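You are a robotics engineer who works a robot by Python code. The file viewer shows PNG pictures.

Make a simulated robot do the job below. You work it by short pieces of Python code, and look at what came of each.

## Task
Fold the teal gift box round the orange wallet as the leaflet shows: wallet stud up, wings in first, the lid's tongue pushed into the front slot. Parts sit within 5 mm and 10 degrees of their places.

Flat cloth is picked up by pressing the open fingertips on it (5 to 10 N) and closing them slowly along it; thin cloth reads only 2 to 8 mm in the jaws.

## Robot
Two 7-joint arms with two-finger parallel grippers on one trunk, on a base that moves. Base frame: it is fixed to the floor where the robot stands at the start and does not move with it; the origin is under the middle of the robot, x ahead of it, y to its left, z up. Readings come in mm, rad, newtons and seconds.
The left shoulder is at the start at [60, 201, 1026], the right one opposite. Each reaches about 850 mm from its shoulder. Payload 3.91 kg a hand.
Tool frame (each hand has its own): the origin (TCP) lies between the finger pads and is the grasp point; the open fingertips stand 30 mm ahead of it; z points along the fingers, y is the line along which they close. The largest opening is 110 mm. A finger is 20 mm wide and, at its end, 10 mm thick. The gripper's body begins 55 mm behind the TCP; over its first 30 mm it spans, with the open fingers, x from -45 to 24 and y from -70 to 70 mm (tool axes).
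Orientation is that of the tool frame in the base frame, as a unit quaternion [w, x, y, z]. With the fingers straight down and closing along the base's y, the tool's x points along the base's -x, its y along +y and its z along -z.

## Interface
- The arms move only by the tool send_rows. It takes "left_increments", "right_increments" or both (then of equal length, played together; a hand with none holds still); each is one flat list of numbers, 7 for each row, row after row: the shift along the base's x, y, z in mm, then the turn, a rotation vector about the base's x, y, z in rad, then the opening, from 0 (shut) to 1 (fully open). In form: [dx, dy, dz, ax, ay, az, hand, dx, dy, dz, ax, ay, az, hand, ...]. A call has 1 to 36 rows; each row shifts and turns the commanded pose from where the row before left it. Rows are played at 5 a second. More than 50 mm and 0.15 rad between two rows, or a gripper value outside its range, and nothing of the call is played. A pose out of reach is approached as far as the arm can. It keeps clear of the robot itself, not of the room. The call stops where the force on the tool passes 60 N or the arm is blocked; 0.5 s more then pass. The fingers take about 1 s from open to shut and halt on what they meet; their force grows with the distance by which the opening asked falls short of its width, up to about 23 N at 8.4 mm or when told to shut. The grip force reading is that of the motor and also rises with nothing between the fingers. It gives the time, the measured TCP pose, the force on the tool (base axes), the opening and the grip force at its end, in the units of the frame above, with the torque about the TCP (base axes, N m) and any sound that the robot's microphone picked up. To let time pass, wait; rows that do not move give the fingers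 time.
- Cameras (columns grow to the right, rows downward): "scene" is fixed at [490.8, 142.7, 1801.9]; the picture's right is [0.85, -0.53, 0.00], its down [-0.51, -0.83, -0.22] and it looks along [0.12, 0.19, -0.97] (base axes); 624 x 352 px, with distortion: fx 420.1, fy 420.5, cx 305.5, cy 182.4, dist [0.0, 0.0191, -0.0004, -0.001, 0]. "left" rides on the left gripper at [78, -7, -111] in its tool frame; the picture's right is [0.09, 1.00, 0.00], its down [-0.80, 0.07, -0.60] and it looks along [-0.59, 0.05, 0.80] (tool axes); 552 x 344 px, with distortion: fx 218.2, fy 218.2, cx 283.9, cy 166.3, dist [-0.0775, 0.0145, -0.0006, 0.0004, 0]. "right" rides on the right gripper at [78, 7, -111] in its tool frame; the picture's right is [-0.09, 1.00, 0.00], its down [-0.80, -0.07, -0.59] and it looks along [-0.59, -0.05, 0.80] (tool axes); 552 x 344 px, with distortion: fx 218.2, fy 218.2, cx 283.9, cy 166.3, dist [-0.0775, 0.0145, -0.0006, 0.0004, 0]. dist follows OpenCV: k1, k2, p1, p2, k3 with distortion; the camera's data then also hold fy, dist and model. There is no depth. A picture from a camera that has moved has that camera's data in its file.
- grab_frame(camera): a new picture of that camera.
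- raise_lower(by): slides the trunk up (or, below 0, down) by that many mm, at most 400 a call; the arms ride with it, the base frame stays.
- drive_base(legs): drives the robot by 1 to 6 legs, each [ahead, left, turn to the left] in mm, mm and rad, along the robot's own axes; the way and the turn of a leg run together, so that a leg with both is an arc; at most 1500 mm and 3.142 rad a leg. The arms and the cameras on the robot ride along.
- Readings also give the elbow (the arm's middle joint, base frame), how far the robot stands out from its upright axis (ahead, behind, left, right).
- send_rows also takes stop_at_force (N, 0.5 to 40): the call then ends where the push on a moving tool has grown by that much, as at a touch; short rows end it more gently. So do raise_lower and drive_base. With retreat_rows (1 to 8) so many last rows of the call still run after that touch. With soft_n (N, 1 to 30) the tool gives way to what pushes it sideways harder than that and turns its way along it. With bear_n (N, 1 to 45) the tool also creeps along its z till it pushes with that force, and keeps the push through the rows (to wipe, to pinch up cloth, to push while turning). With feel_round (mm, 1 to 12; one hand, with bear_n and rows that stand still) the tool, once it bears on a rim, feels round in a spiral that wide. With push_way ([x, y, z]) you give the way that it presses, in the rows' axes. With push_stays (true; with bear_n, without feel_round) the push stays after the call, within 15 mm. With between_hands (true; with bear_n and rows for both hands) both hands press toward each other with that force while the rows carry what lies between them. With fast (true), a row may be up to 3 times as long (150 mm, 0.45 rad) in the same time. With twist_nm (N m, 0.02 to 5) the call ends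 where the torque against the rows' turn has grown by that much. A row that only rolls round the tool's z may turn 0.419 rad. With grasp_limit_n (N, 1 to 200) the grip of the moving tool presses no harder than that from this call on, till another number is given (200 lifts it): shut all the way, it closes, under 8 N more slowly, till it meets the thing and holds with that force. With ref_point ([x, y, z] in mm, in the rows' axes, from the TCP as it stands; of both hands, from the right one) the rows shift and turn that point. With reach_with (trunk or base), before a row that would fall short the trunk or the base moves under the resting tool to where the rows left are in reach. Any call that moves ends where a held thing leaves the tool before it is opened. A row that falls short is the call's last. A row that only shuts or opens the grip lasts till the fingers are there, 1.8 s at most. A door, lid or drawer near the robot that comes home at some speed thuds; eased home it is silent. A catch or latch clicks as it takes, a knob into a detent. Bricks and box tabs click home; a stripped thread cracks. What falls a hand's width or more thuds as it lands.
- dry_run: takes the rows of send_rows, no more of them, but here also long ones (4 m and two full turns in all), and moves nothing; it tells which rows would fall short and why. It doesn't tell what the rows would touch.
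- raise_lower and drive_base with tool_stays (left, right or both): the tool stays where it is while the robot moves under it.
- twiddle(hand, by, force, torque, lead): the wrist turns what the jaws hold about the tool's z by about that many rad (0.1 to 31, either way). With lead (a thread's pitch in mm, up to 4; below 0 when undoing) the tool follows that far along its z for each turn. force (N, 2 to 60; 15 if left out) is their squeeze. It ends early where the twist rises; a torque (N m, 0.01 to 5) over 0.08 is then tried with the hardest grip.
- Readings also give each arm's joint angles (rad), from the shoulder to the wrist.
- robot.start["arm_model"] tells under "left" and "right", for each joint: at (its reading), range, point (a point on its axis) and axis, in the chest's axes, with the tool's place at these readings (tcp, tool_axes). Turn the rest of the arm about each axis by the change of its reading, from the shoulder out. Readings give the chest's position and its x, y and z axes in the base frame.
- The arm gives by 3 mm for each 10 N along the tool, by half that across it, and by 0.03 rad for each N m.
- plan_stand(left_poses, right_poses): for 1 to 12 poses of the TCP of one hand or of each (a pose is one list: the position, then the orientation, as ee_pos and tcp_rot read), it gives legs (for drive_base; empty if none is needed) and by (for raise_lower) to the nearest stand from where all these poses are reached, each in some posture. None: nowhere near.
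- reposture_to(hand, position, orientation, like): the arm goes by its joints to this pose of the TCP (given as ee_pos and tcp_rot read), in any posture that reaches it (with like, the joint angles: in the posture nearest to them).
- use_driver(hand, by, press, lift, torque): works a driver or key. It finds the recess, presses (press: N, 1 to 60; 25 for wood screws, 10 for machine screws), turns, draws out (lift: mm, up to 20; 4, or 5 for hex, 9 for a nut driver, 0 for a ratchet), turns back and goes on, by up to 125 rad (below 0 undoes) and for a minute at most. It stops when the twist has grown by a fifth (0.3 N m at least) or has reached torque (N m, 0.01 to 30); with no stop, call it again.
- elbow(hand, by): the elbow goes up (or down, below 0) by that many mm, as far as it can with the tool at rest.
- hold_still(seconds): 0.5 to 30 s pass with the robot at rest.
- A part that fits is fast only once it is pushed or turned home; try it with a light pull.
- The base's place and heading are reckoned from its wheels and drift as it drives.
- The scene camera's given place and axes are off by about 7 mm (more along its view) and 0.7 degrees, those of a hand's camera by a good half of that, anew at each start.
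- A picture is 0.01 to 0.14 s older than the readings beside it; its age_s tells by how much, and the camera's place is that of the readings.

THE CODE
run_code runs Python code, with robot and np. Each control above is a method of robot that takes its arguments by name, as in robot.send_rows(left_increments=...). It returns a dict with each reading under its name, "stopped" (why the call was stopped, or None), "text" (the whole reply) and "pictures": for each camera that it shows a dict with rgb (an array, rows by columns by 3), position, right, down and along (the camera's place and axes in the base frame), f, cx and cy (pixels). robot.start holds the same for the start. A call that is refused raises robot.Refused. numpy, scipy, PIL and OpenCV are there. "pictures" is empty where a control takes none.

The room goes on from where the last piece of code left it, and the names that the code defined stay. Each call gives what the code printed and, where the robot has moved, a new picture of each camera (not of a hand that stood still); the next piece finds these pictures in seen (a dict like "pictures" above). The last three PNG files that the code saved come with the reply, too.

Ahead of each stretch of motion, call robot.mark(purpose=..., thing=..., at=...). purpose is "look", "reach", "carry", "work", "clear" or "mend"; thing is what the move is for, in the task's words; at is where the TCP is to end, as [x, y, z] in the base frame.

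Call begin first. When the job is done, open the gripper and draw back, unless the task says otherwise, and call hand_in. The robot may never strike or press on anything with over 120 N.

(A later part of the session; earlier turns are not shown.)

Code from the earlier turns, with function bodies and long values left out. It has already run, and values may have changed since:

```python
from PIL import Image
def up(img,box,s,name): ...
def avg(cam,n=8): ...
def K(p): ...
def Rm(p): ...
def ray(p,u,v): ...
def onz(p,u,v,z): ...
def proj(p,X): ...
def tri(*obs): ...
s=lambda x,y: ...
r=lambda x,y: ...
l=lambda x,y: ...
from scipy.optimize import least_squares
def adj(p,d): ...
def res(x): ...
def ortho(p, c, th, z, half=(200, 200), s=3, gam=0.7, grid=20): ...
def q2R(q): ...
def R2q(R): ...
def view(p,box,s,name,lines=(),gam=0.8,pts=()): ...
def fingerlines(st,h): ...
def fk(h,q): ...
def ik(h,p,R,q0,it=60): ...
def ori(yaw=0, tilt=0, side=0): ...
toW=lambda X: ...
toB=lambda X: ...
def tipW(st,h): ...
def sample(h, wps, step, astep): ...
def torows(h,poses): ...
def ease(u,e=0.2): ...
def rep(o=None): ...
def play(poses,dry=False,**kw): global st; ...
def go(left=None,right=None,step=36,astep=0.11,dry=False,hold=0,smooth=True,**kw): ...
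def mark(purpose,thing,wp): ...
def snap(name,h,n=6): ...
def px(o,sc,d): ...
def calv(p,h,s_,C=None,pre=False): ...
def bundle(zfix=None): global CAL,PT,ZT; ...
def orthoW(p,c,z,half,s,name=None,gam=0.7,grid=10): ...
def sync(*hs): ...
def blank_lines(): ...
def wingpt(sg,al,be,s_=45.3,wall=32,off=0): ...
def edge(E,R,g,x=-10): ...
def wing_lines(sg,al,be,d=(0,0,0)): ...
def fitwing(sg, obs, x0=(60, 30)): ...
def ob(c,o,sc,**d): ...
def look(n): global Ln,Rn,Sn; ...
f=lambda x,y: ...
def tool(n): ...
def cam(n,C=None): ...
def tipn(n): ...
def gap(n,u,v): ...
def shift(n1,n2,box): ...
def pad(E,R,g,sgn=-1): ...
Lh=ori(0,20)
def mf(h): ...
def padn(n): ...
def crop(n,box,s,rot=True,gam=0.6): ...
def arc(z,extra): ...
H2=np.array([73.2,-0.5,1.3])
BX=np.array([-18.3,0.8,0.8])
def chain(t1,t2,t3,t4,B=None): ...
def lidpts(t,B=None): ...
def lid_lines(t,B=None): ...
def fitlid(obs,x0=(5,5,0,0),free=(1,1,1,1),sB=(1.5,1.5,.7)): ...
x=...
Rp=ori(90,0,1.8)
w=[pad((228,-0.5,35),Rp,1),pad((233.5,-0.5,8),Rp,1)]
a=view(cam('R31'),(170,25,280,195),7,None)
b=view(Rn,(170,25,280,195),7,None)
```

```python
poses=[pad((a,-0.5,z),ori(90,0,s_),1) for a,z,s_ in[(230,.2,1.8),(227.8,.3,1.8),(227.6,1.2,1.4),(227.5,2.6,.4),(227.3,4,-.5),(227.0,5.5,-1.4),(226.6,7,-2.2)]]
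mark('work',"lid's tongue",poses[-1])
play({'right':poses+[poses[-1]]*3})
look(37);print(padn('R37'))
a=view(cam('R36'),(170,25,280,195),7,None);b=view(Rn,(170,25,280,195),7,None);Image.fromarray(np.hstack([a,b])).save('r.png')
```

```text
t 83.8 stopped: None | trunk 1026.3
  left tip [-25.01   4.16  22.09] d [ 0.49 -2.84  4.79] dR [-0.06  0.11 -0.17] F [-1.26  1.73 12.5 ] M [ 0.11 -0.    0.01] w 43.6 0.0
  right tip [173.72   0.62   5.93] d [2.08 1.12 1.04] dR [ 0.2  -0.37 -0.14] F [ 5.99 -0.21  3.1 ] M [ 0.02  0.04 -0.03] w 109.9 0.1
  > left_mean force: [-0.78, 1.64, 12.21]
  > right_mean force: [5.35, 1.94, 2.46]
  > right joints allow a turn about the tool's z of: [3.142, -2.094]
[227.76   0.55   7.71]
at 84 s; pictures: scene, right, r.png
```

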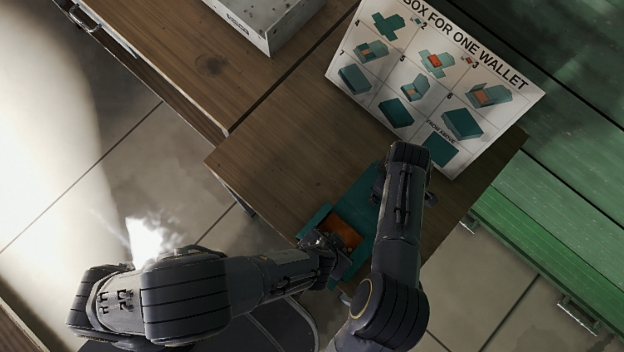

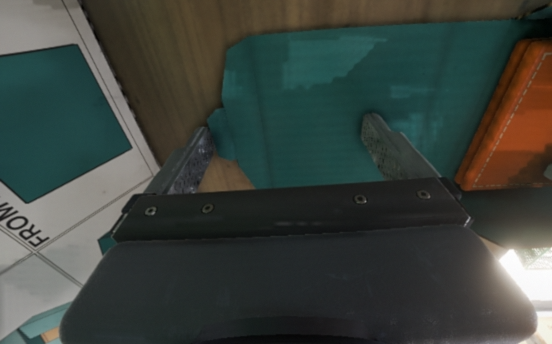

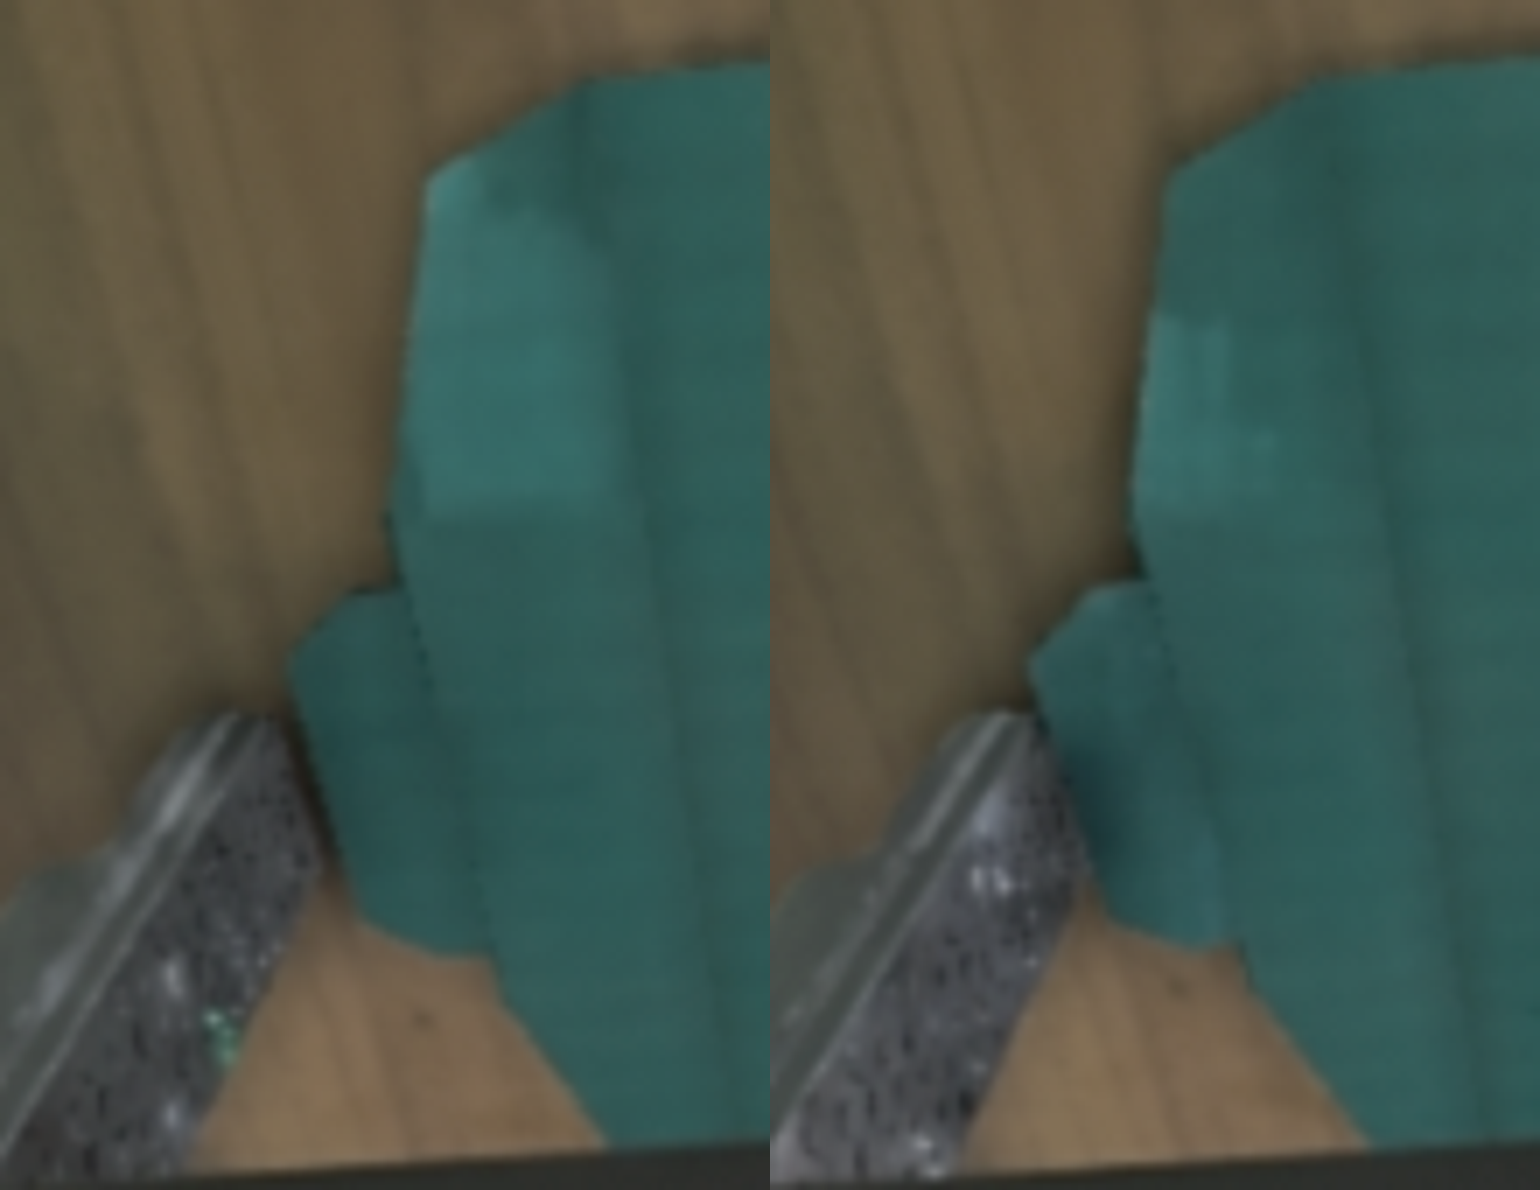

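```python
o36=ob(cam('R36'),(170,25),7,**{'tR':(286,661),'tL':(362,919),'4R':(403,590),'4L':(494,956),'fR':(390,513),'fL':(506,997),'sR':(427,177),'3R':(583,81)})
o37=ob(Rn,(60,25),7,**{'tR':(1026,661),'tL':(1108,913),'4R':(1152,580),'4L':(1240,941),'fR':(1130,512),'fL':(1249,985),'sR':(1169,178),'3R':(1320,77)})
fitlid(o36,(0,0,0,0),(0,0,1,1));fitlid(o37,(0,0,0,0),(0,0,1,1))
fitlid(ob(cam('R32'),(190,25),7,**{'tR':(122,665),'tL':(203,925),'4R':(239,599),'4L':(330,960),'fR':(222,523),'fL':(345,1005),'sR':(256,200),'3R':(402,100)}),(0,0,0,0),(0,0,1,1));
```

```text
angles [0.   0.   0.65 1.15] +- [0.01 0.01 1.8  3.64] dB [-0.81 -0.72  0.02] rms 0.40537205197597764
[[ 38.39   0.08   1.42]
 [ 72.39   0.08   1.42]
 [190.39   0.08   1.42]
 [215.28   0.08   1.71]
 [228.88   0.08   2.13]]
angles [-0.   -0.    8.09  4.24] +- [0.01 0.01 1.88 3.93] dB [-1.12 -0.91 -0.2 ] rms 0.4743224948648637
[[ 38.08  -0.11   1.2 ]
 [ 72.08  -0.11   1.2 ]
 [190.08  -0.11   1.2 ]
 [214.73  -0.11   4.7 ]
 [228.02  -0.11   7.61]]
angles [ 0.    0.   -2.02  1.11] +- [0.01 0.01 1.71 3.49] dB [6.93 1.03 0.45] rms 0.4336184816542362
[[ 46.13   1.83   1.85]
 [ 80.13   1.83   1.85]
 [198.13   1.83   1.85]
 [223.01   1.83   0.97]
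 [236.61   1.83   0.76]]
at 84 s; pictures: none, as the robot has not moved
```

```python
c3=np.array([226.6-38.5*np.cos(np.radians(9.5)),-0.5,7-38.5*np.sin(np.radians(9.5))])
poses=[]
for t,s_ in[(13,-3.2),(18,-4.7),(24,-6.4),(30,-8),(36,-9.5),(42,-11)]:
    poses.append(pad(c3+38.4*np.array([np.cos(np.radians(t)),0,np.sin(np.radians(t))]),ori(90,0,s_),1))
mark('work',"lid's flap",poses[-1])
play({'right':poses+[poses[-1]]*3})
look(38);print(padn('R38'))
view(Rn,(170,15,310,195),6,'r.png',lid_lines((0,0,42,0),BX+[-1,-.9,0]));
```

```text
t 85.7 stopped: None | trunk 1026.3
  left tip [-25.01   4.16  22.09] d [ 0.49 -2.84  4.79] dR [-0.06  0.11 -0.17] F [-0.09  2.53 12.1 ] M [ 0.12 -0.01  0.  ] w 43.6 0.0
  right tip [162.11  -0.1   16.36] d [-1.06  0.4   0.51] dR [-0.02 -0.07 -0.24] F [ 0.74 -0.32 -0.1 ] M [-0.02  0.01  0.01] w 109.9 0.3
  > left_mean force: [-0.47, 1.9, 11.83]
  > right_mean force: [0.49, 0.12, 0.74]
  > right joints allow a turn about the tool's z of: [2.443, -2.269]
[215.77  -0.26  26.45]
at 86 s; pictures: scene, right, r.png
```

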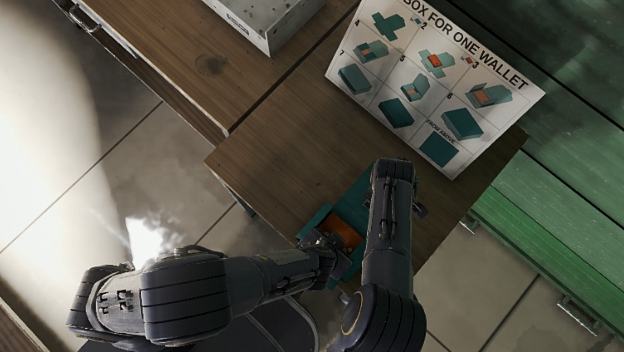

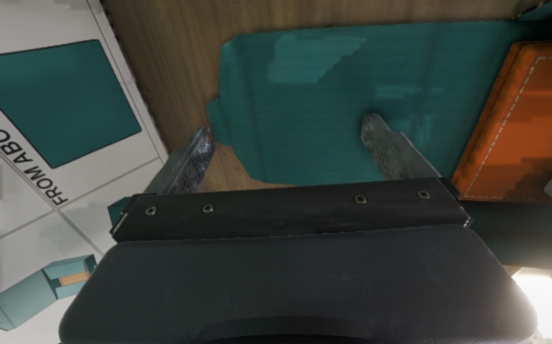

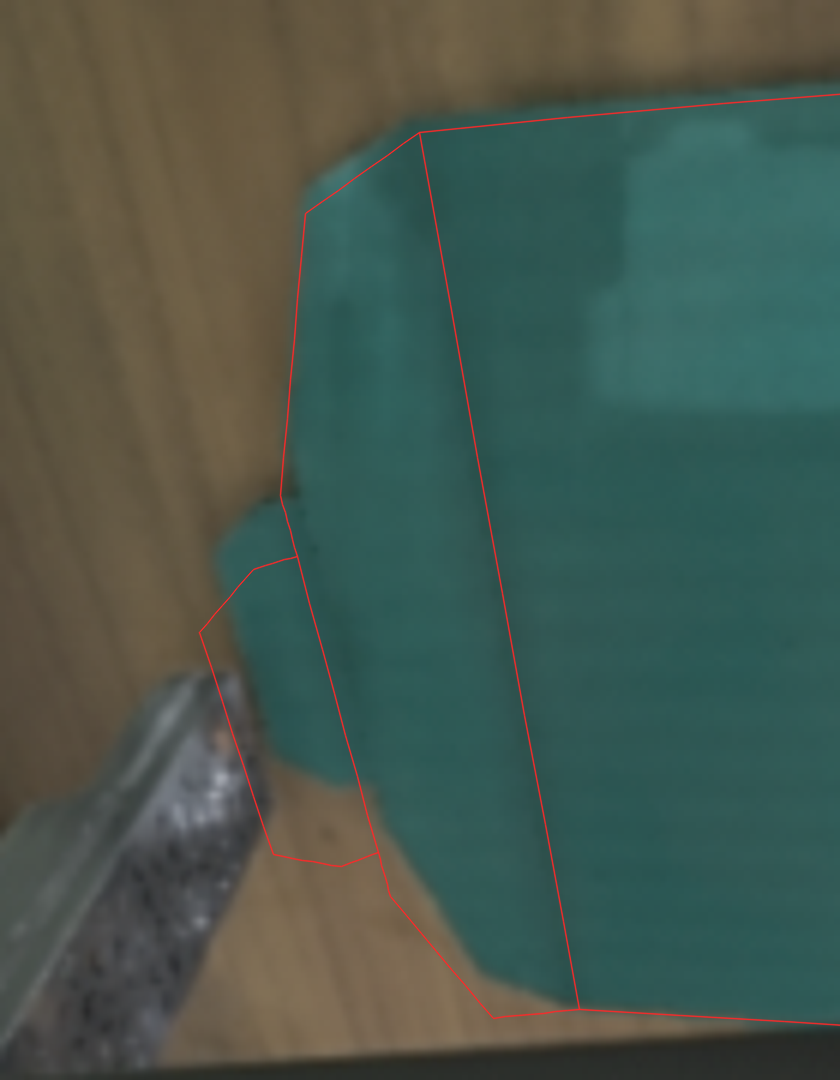

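```python
BX=BX+[-1,-.8,0]
x=fitlid(ob(Rn,(170,15),6,**{'tR':(213,552),'tL':(282,761),'4R':(305,490),'4L':(371,787),'sR':(304,191),'3R':(405,121),'sL':(484,974),'3L':(575,1010)}),(0,0,10,0),(0,1,1,1))
view(Rn,(170,15,310,195),6,'r.png',lid_lines(x[:4],BX+x[4:]));
```

```text
angles [ 0.    1.09 -6.02 20.23] +- [0.01 0.47 1.71 4.32] dB [ 0.23 -1.44  0.  ] rms 0.5748223613700671
[[ 38.43  -1.44   1.4 ]
 [ 72.43  -1.44   1.4 ]
 [190.41  -1.44   3.65]
 [215.21  -1.44   1.51]
 [228.33  -1.44   5.1 ]]
at 86 s; pictures: r.png
```

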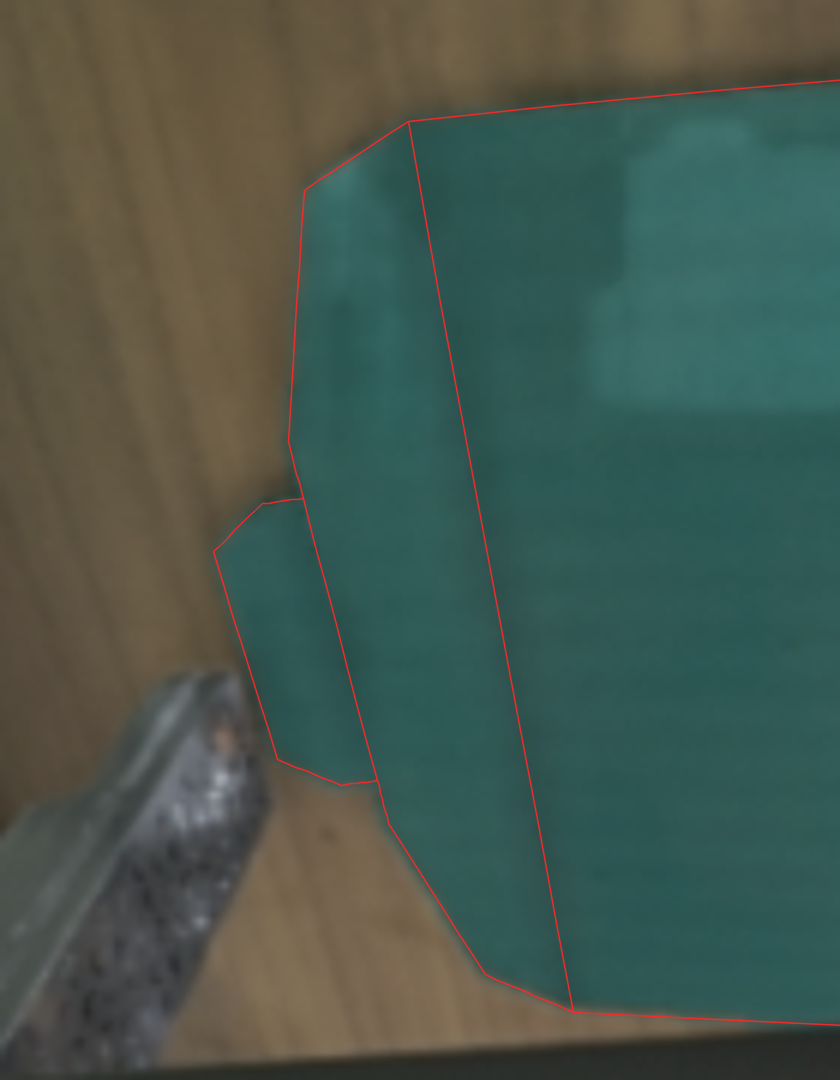

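```python
mark('work',"lid's tongue",pad((213,-0.5,9.6),Rp,1))
go(right=[pad((230,-0.5,12),ori(90,0,-2),1),pad((232,-0.5,4),ori(90,0,1),1),pad((231,-0.5,0.6),Rp,1)],step=6,astep=0.05)
ph0=np.radians(15);a0_=227.6
poses=[pad((229.3,-0.5,0.6),Rp,1)]+[pad((a0_-13.6*(np.cos(ph0)-np.cos(t)),-0.5,0.6+11.5*(np.sin(t)-np.sin(ph0))),Rp,1) for t in np.radians([15,15,24,34,46,60])]
play({'right':poses+[poses[-1]]*2})
look(39);print(padn('R39'))
view(Rn,(170,15,310,195),6,'r.png',lid_lines((0,0,0,62)));
```

```text
t 87.1 stopped: None | trunk 1026.4
  left tip [-25.01   4.16  22.09] d [ 0.49 -2.84  4.79] dR [-0.06  0.11 -0.17] F [-0.42  0.33 11.3 ] M [ 0.13 -0.01  0.01] w 43.6 0.0
  right tip [175.97   1.14   2.71] d [-0.05  1.64  0.38] dR [-0.11 -0.31 -0.08] F [-0.27  0.5   1.3 ] M [-0.03 -0.1  -0.03] w 109.9 0.1
  > right joints allow a turn about the tool's z of: [3.665, -1.92]
t 89.2 stopped: None | trunk 1026.3
  left tip [-25.01   4.16  22.09] d [ 0.49 -2.84  4.79] dR [-0.06  0.11 -0.17] F [-0.8   2.22 12.1 ] M [ 0.12 -0.02  0.01] w 43.6 0.0
  right tip [167.19   0.52   8.51] d [ 0.9   1.02 -0.8 ] dR [ 0.   -0.65  0.01] F [1.39 0.11 0.8 ] M [ 0.04 -0.12 -0.03] w 109.9 0.0
  > left_mean force: [-0.55, 1.76, 12.27]
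  > right_mean force: [2.31, 1.13, 2.13]
  > right joints allow a turn about the tool's z of: [3.491, -2.094]
[221.46  -0.01   7.17]
at 89 s; pictures: scene, right, r.png
```

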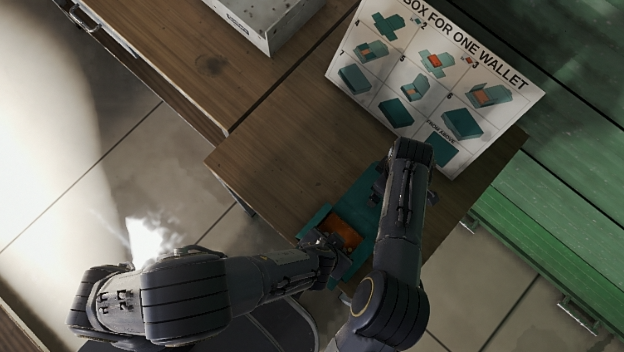

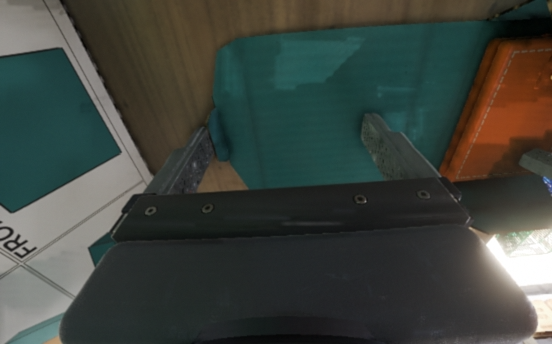

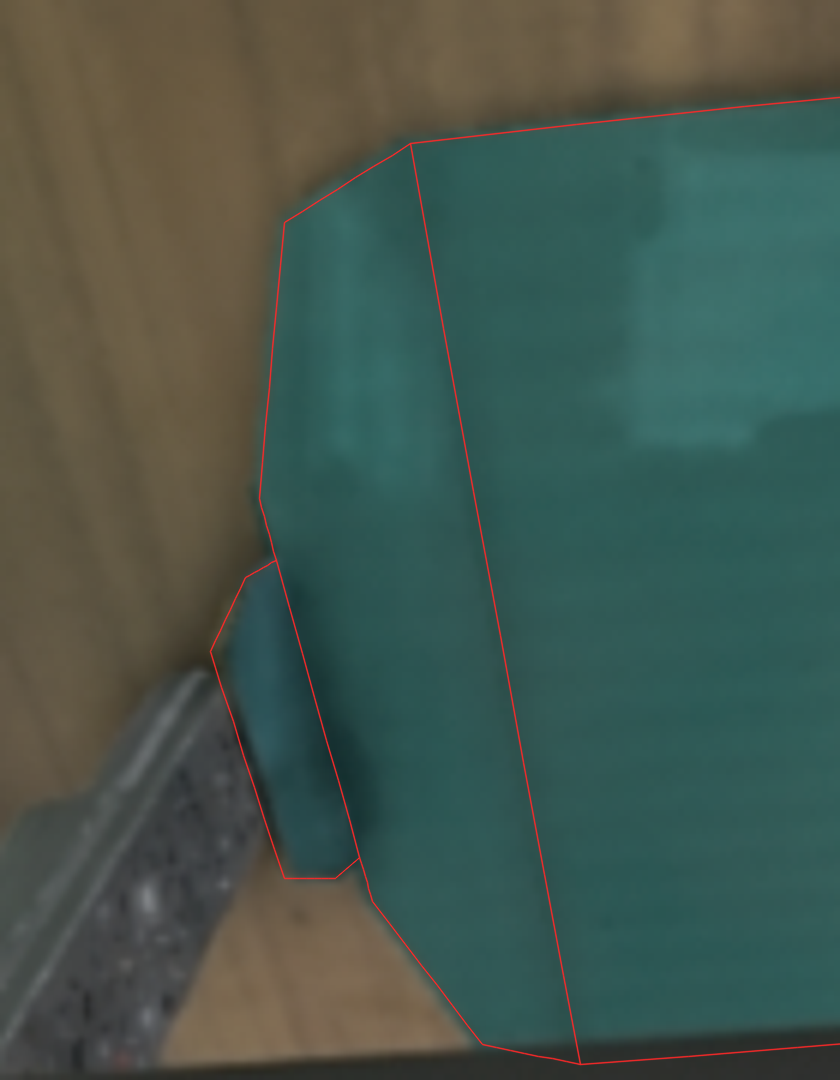

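```python
w=[pad((a,-0.5,z),Rp,1) for a,z in[(215,8.8),(210,8.8),(206,7.5)]]
mark('work',"lid's tongue",w[-1])
go(right=w,step=3,smooth=False,hold=3,stop_at_force=5)
look(40);print(padn('R40'))
view(Rn,(170,65,280,185),9,'r.png',lid_lines((0,0,0,145)));
```

```text
t 91.3 stopped: None | trunk 1026.3
  left tip [-25.01   4.16  22.09] d [ 0.49 -2.84  4.79] dR [-0.06  0.11 -0.17] F [ 0.71  2.4  12.  ] M [ 0.1  -0.02  0.  ] w 43.6 0.0
  right tip [151.84  -0.53   8.91] d [ 0.81 -0.03 -0.32] dR [-0.05 -0.4  -0.15] F [ 1.09 -0.53  1.1 ] M [ 0.01 -0.07 -0.02] w 109.9 0.1
  > left_mean force: [-0.66, 1.43, 12.22]
  > right_mean force: [0.54, 0.15, 0.76]
  > right joints allow a turn about the tool's z of: [3.142, -2.094]
[206.49  -0.44   7.8 ]
at 91 s; pictures: scene, right, r.png
```

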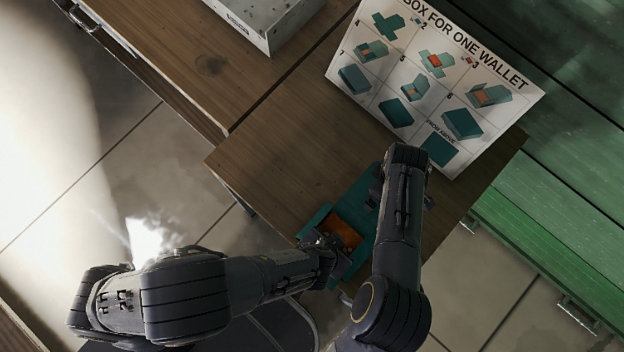

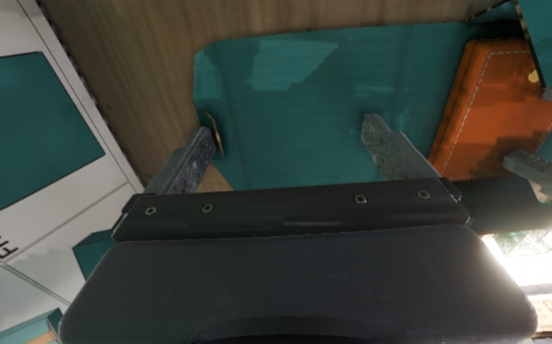

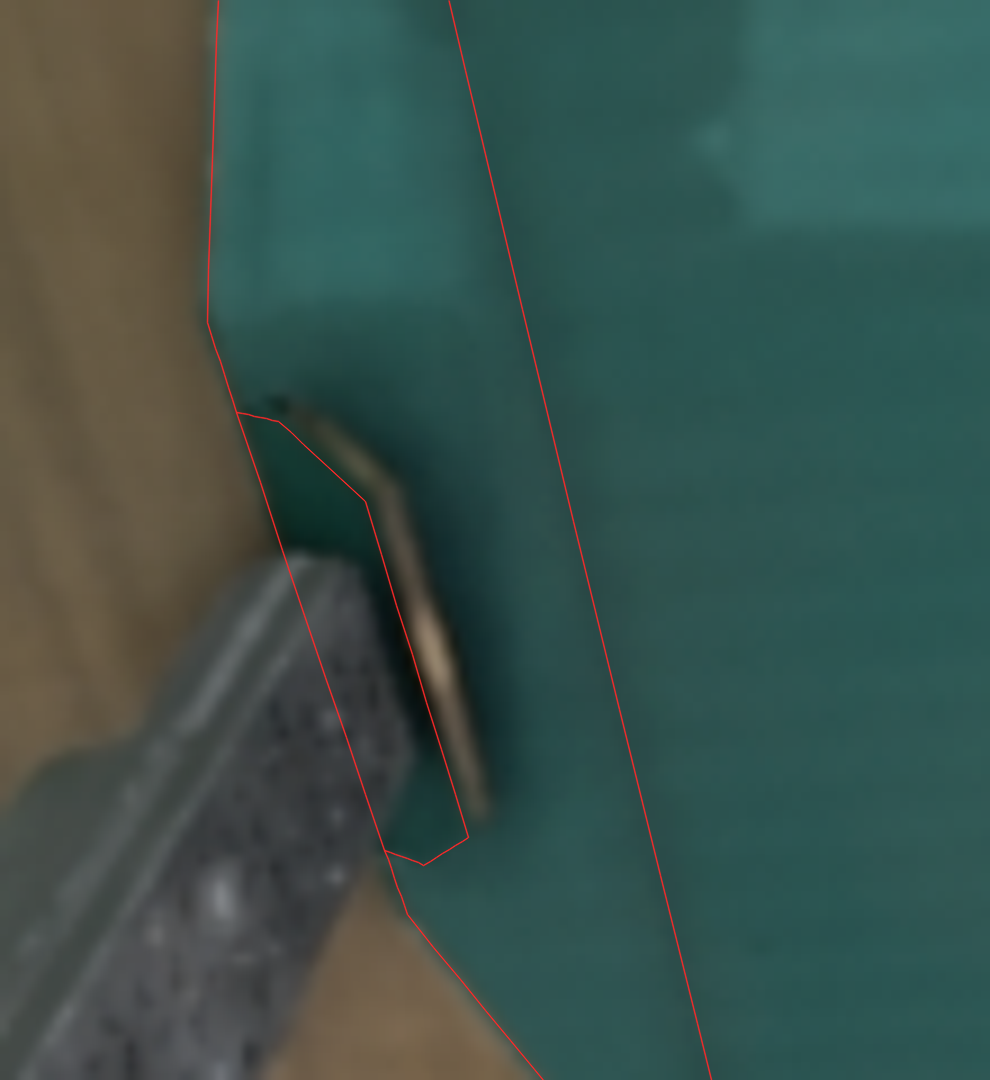

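```python
w=[pad((a,-0.5,z),Rp,1) for a,z in[(212,8.8),(218,8),(221,4)]]
mark('work',"lid's tongue",w[-1])
go(right=w,step=3.5,hold=2)
look(41);print(padn('R41'))
view(Rn,(170,65,280,185),9,'r.png',lid_lines((0,0,0,90)));view(Rn,(170,65,280,185),9,'r2.png',gam=.55);
```

```text
t 92.9 stopped: None | trunk 1026.3
  left tip [-25.04   4.07  22.09] d [ 0.46 -2.93  4.79] dR [-0.06  0.11 -0.17] F [-0.5   2.55 10.7 ] M [ 0.12 -0.01 -0.02] w 43.6 0.0
  right tip [165.61   1.71   4.21] d [-0.42  2.21 -1.52] dR [-0.11 -0.31 -0.15] F [ 0.32  0.01 -0.2 ] M [0.02 0.02 0.01] w 109.9 0.1
  > left_mean force: [-0.92, 1.83, 11.62]
  > right_mean force: [-0.35, 0.32, -0.07]
  > right joints allow a turn about the tool's z of: [3.491, -2.094]
[220.51   0.99   3.67]
at 93 s; pictures: scene, right, r.png, r2.png
```

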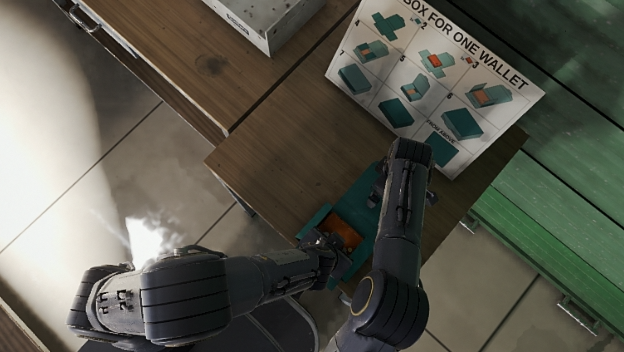

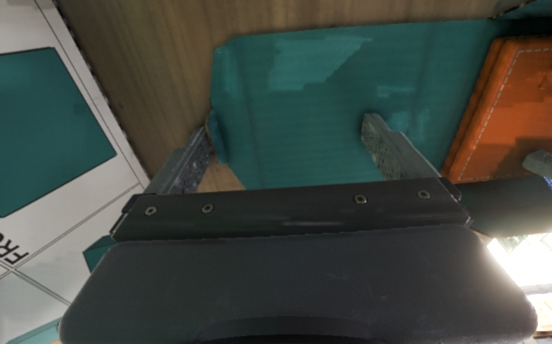

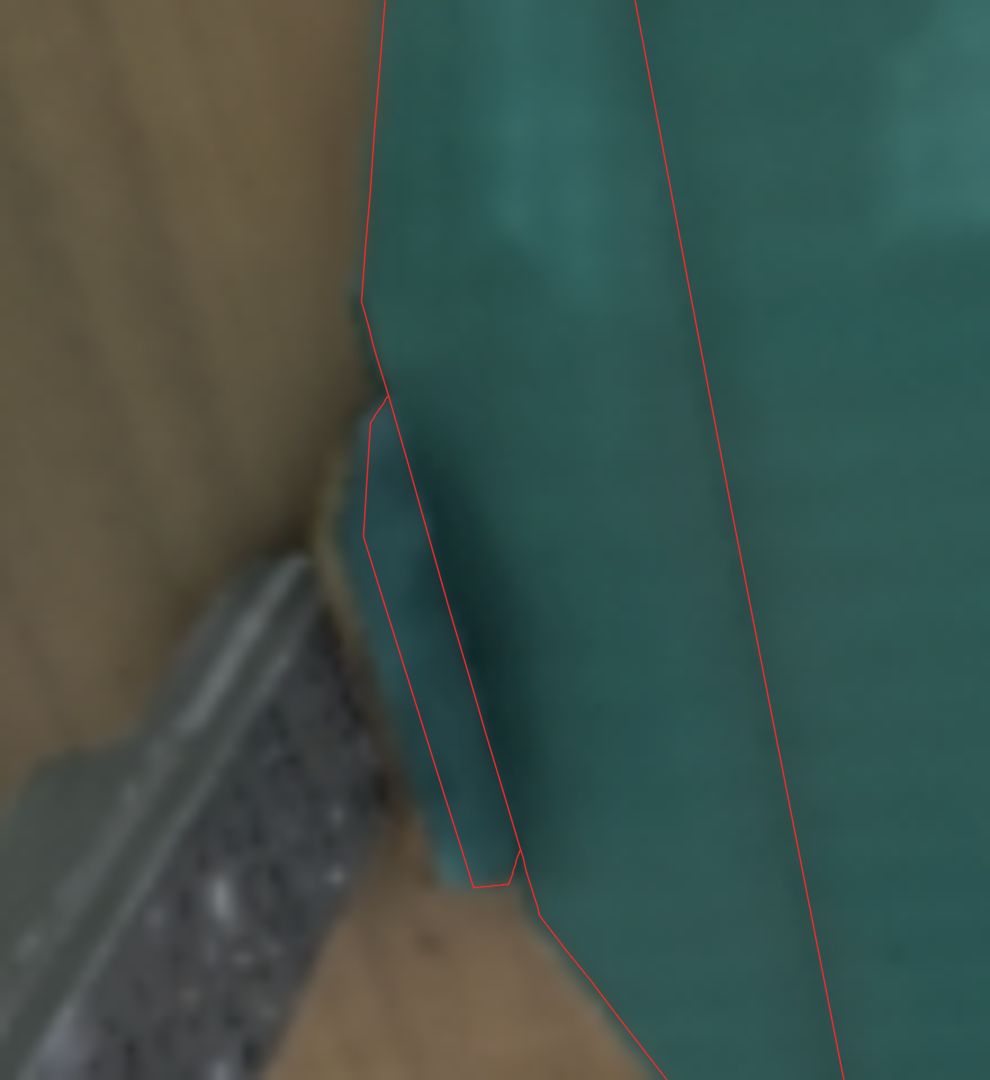

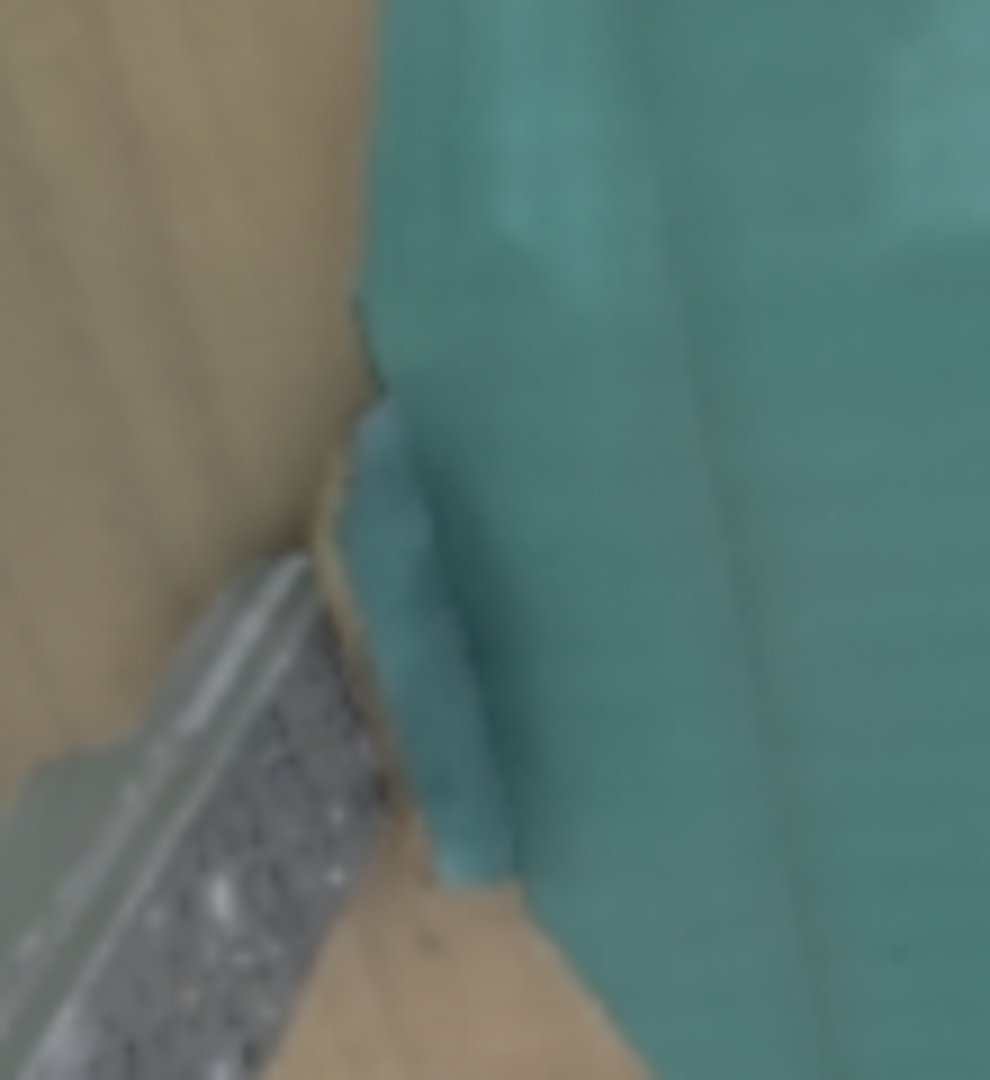

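```python
w=[pad((a,-0.5,z),Rp,1) for a,z in[(215,8.5),(209,8.5),(205,6.5),(204,3.2)]]
mark('work',"lid's tongue",w[-1])
go(right=w,left=[((-25.5,6,20.2),Lh,.4)],step=3,hold=3)
look(42);print(padn('R42'))
view(Rn,(170,65,280,185),9,'r.png',lid_lines((0,0,0,175)))
a=orthoW(Ln,(-40,0),2.5,(80,100),4);b=orthoW(Ln,(-40,0),18.5,(80,100),4);Image.fromarray(np.hstack([a,b])).save('l.png')
```

```text
t 95.2 stopped: None | trunk 1026.3
  left tip [-25.03   4.08  22.15] d [ 0.47 -1.92  1.95] dR [-0.12  0.35 -0.29] F [-1.25 -0.36  4.  ] M [0.04 0.04 0.03] w 43.6 0.1
  right tip [150.04   0.12   5.41] d [1.01 0.62 0.48] dR [-0.07 -0.56 -0.08] F [ 1.78 -0.32  3.  ] M [-0.04 -0.2  -0.02] w 109.9 0.1
  > left_mean force: [-0.94, -0.6, 4.22]
  > right_mean force: [0.87, -0.12, 2.5]
  > left joints allow a turn about the tool's z of: [4.712, -3.316]
  > right joints allow a turn about the tool's z of: [3.142, -2.094]
[204.36   0.22   4.74]
at 95 s; pictures: scene, right, r.png, l.png
```

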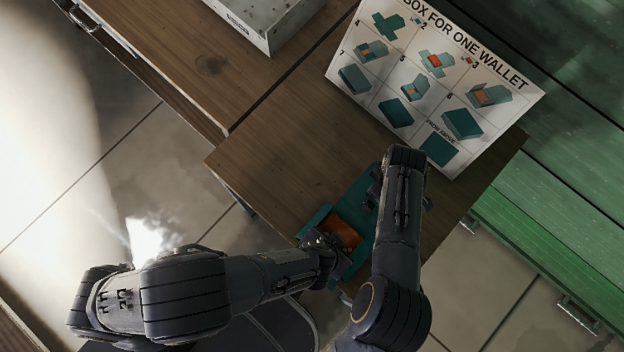

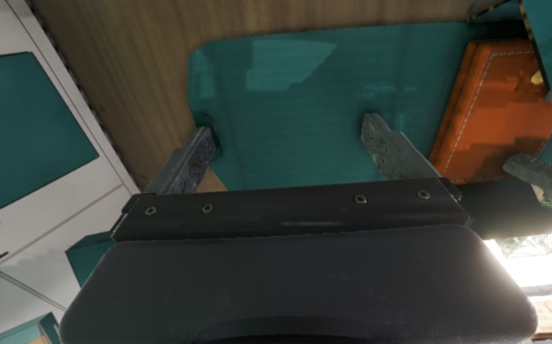

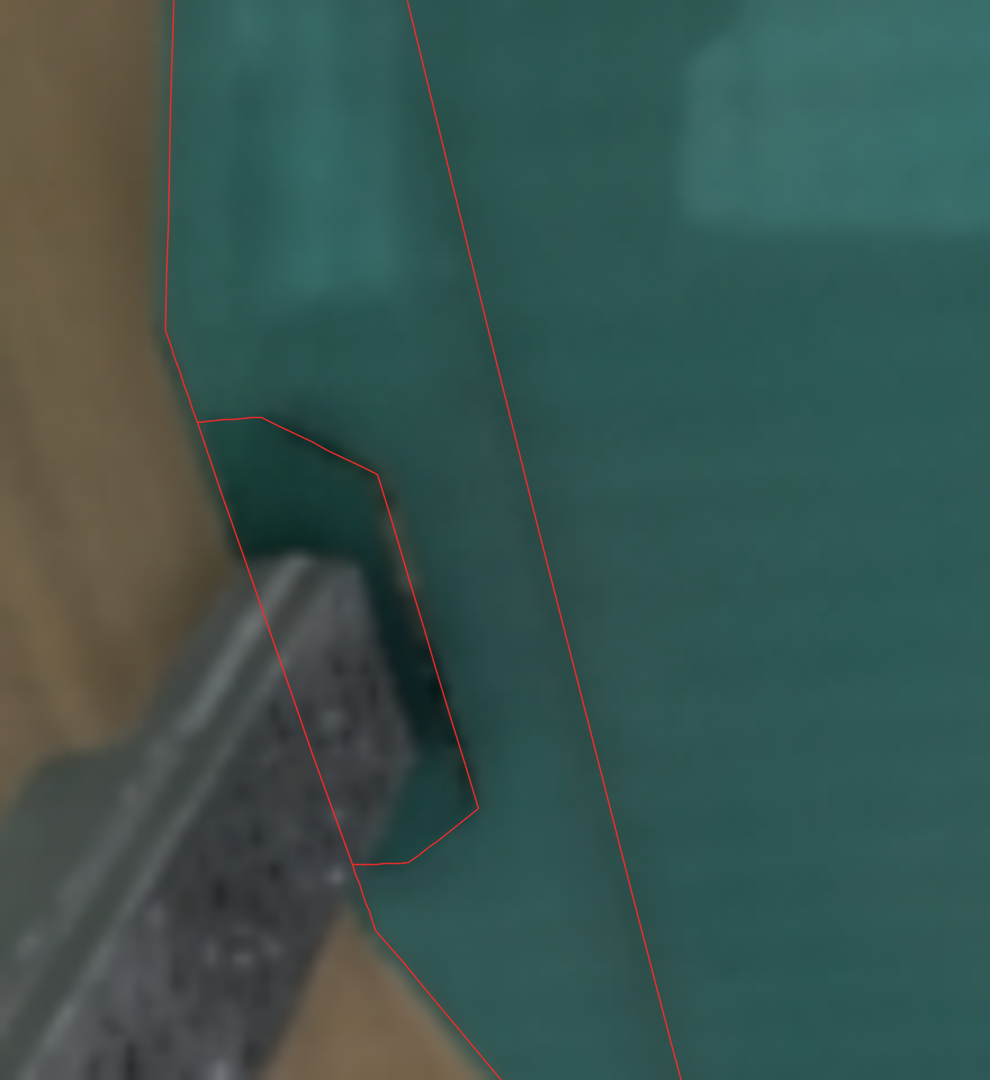

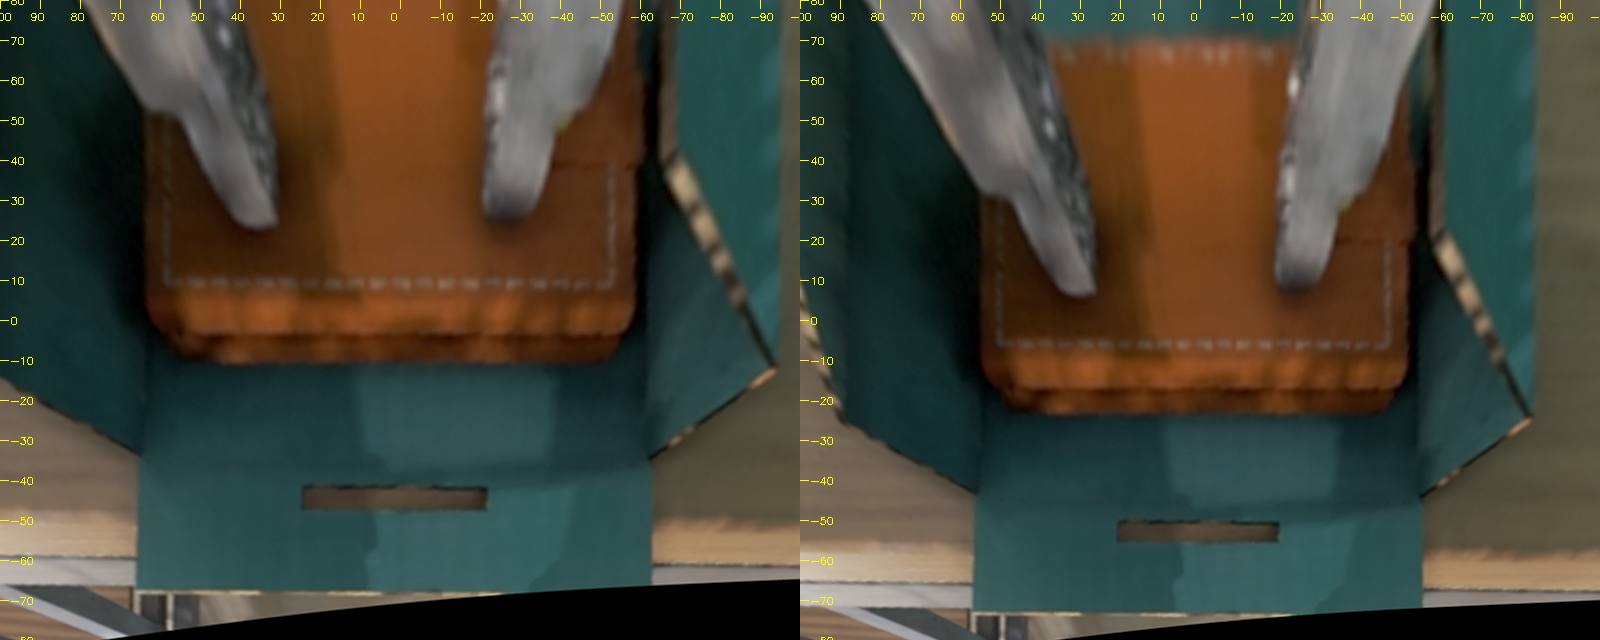

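```python
wl=[((-34.7,6,20.0),Lh,.4)]
mark('mend','orange wallet',wl[-1])
go(left=wl,right=[pad((204,-0.5,2.3),Rp,1)],step=1.6,hold=3)
look(43)
a=orthoW(Ln,(-40,0),2.5,(80,100),4);b=orthoW(Ln,(-40,0),18.5,(80,100),4);Image.fromarray(np.hstack([a,b])).save('l.png')
```

```text
t 97.1 stopped: None | trunk 1026.3
  left tip [-32.33   4.77  22.33] d [ 2.37 -1.23  2.33] dR [-0.07 -0.11 -0.29] F [4.7  0.38 6.7 ] M [ 0.08 -0.13 -0.02] w 43.6 0.1
  right tip [150.05   0.24   5.21] d [1.03 0.74 1.18] dR [-0.09 -0.72 -0.24] F [-0.58  0.17  4.1 ] M [-0.03 -0.19 -0.01] w 109.8 0.0
  > left_mean force: [3.23, 1.57, 6.2]
  > right_mean force: [-0.15, -0.52, 3.83]
  > left joints allow a turn about the tool's z of: [4.712, -3.316]
  > right joints allow a turn about the tool's z of: [3.142, -2.094]
at 97 s; pictures: scene, left, l.png
```

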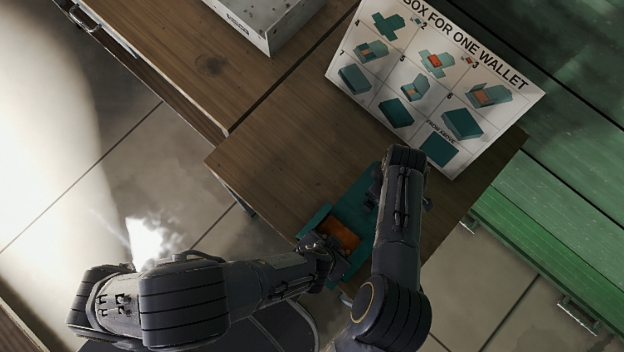

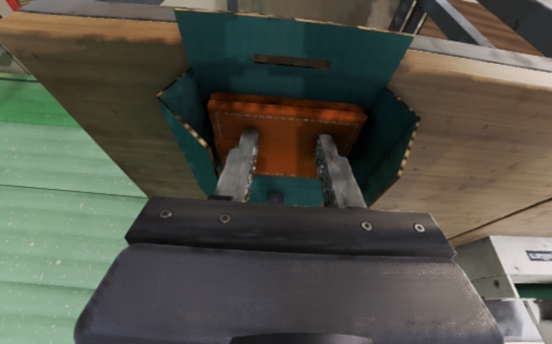

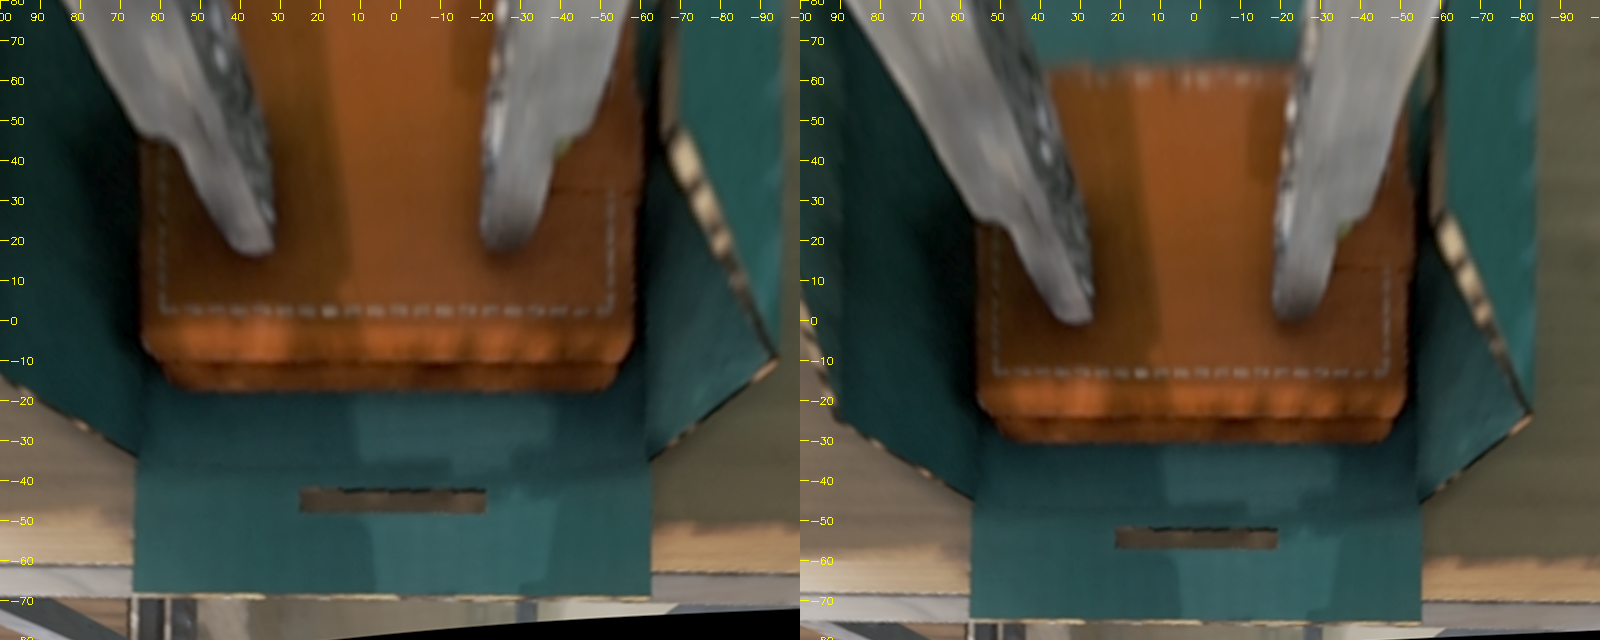

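```python
go(left=[((-36.6,5.6,20.0),Lh,.4),((-35.2,5.6,17.6),Lh,.4)],step=1.3,smooth=False)
w=[pad((a,-0.5,z),Rp,1) for a,z in[(206,6.5),(211,8.8),(217,7),(218.5,0.4)]]
mark('work',"lid's flap",w[-1])
go(right=w,step=3.5,hold=3)
look(44);print(padn('R44'))
a=view(Rn,(180,85,260,185),9,None,lid_lines((0,0,0,90)));b=view(Rn,(180,85,260,185),9,None,gam=.55);Image.fromarray(np.hstack([a,b])).save('r.png')
a=orthoW(Ln,(-40,0),2.5,(80,100),4);b=orthoW(Ln,(-40,0),18.5,(80,100),4);Image.fromarray(np.hstack([a,b])).save('l.png')
```

```text
t 98.1 stopped: None | trunk 1026.5
  left tip [-34.36   3.85  22.93] d [ 0.84 -1.75  5.33] dR [-0.19 -0.1  -0.31] F [-0.49  0.46 12.4 ] M [0.09 0.03 0.01] w 43.6 0.0
  right tip [150.05   0.24   5.31] d [1.03 0.74 1.28] dR [-0.09 -0.72 -0.24] F [ 1.09 -0.53  3.8 ] M [ 0.01 -0.18 -0.04] w 109.9 0.0
  > left joints allow a turn about the tool's z of: [4.712, -3.316]
t 100.2 stopped: None | trunk 1026.3
  left tip [-34.43   3.86  22.87] d [ 0.77 -1.74  5.27] dR [-0.16  0.24 -0.19] F [-1.79  0.64 11.6 ] M [ 0.06  0.03 -0.07] w 43.6 0.0
  right tip [162.24  -0.27   2.51] d [-1.28  0.23  0.38] dR [-0.04 -0.4  -0.08] F [ 0.46 -0.55  0.8 ] M [-0.   -0.01  0.04] w 109.9 0.0
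  > left_mean force: [-1.89, 0.52, 11.91]
  > right_mean force: [-0.01, 0.26, 0.04]
  > right joints allow a turn about the tool's z of: [3.491, -2.094]
[217.27  -0.2    0.84]
at 100 s; pictures: scene, right, r.png, l.png
```

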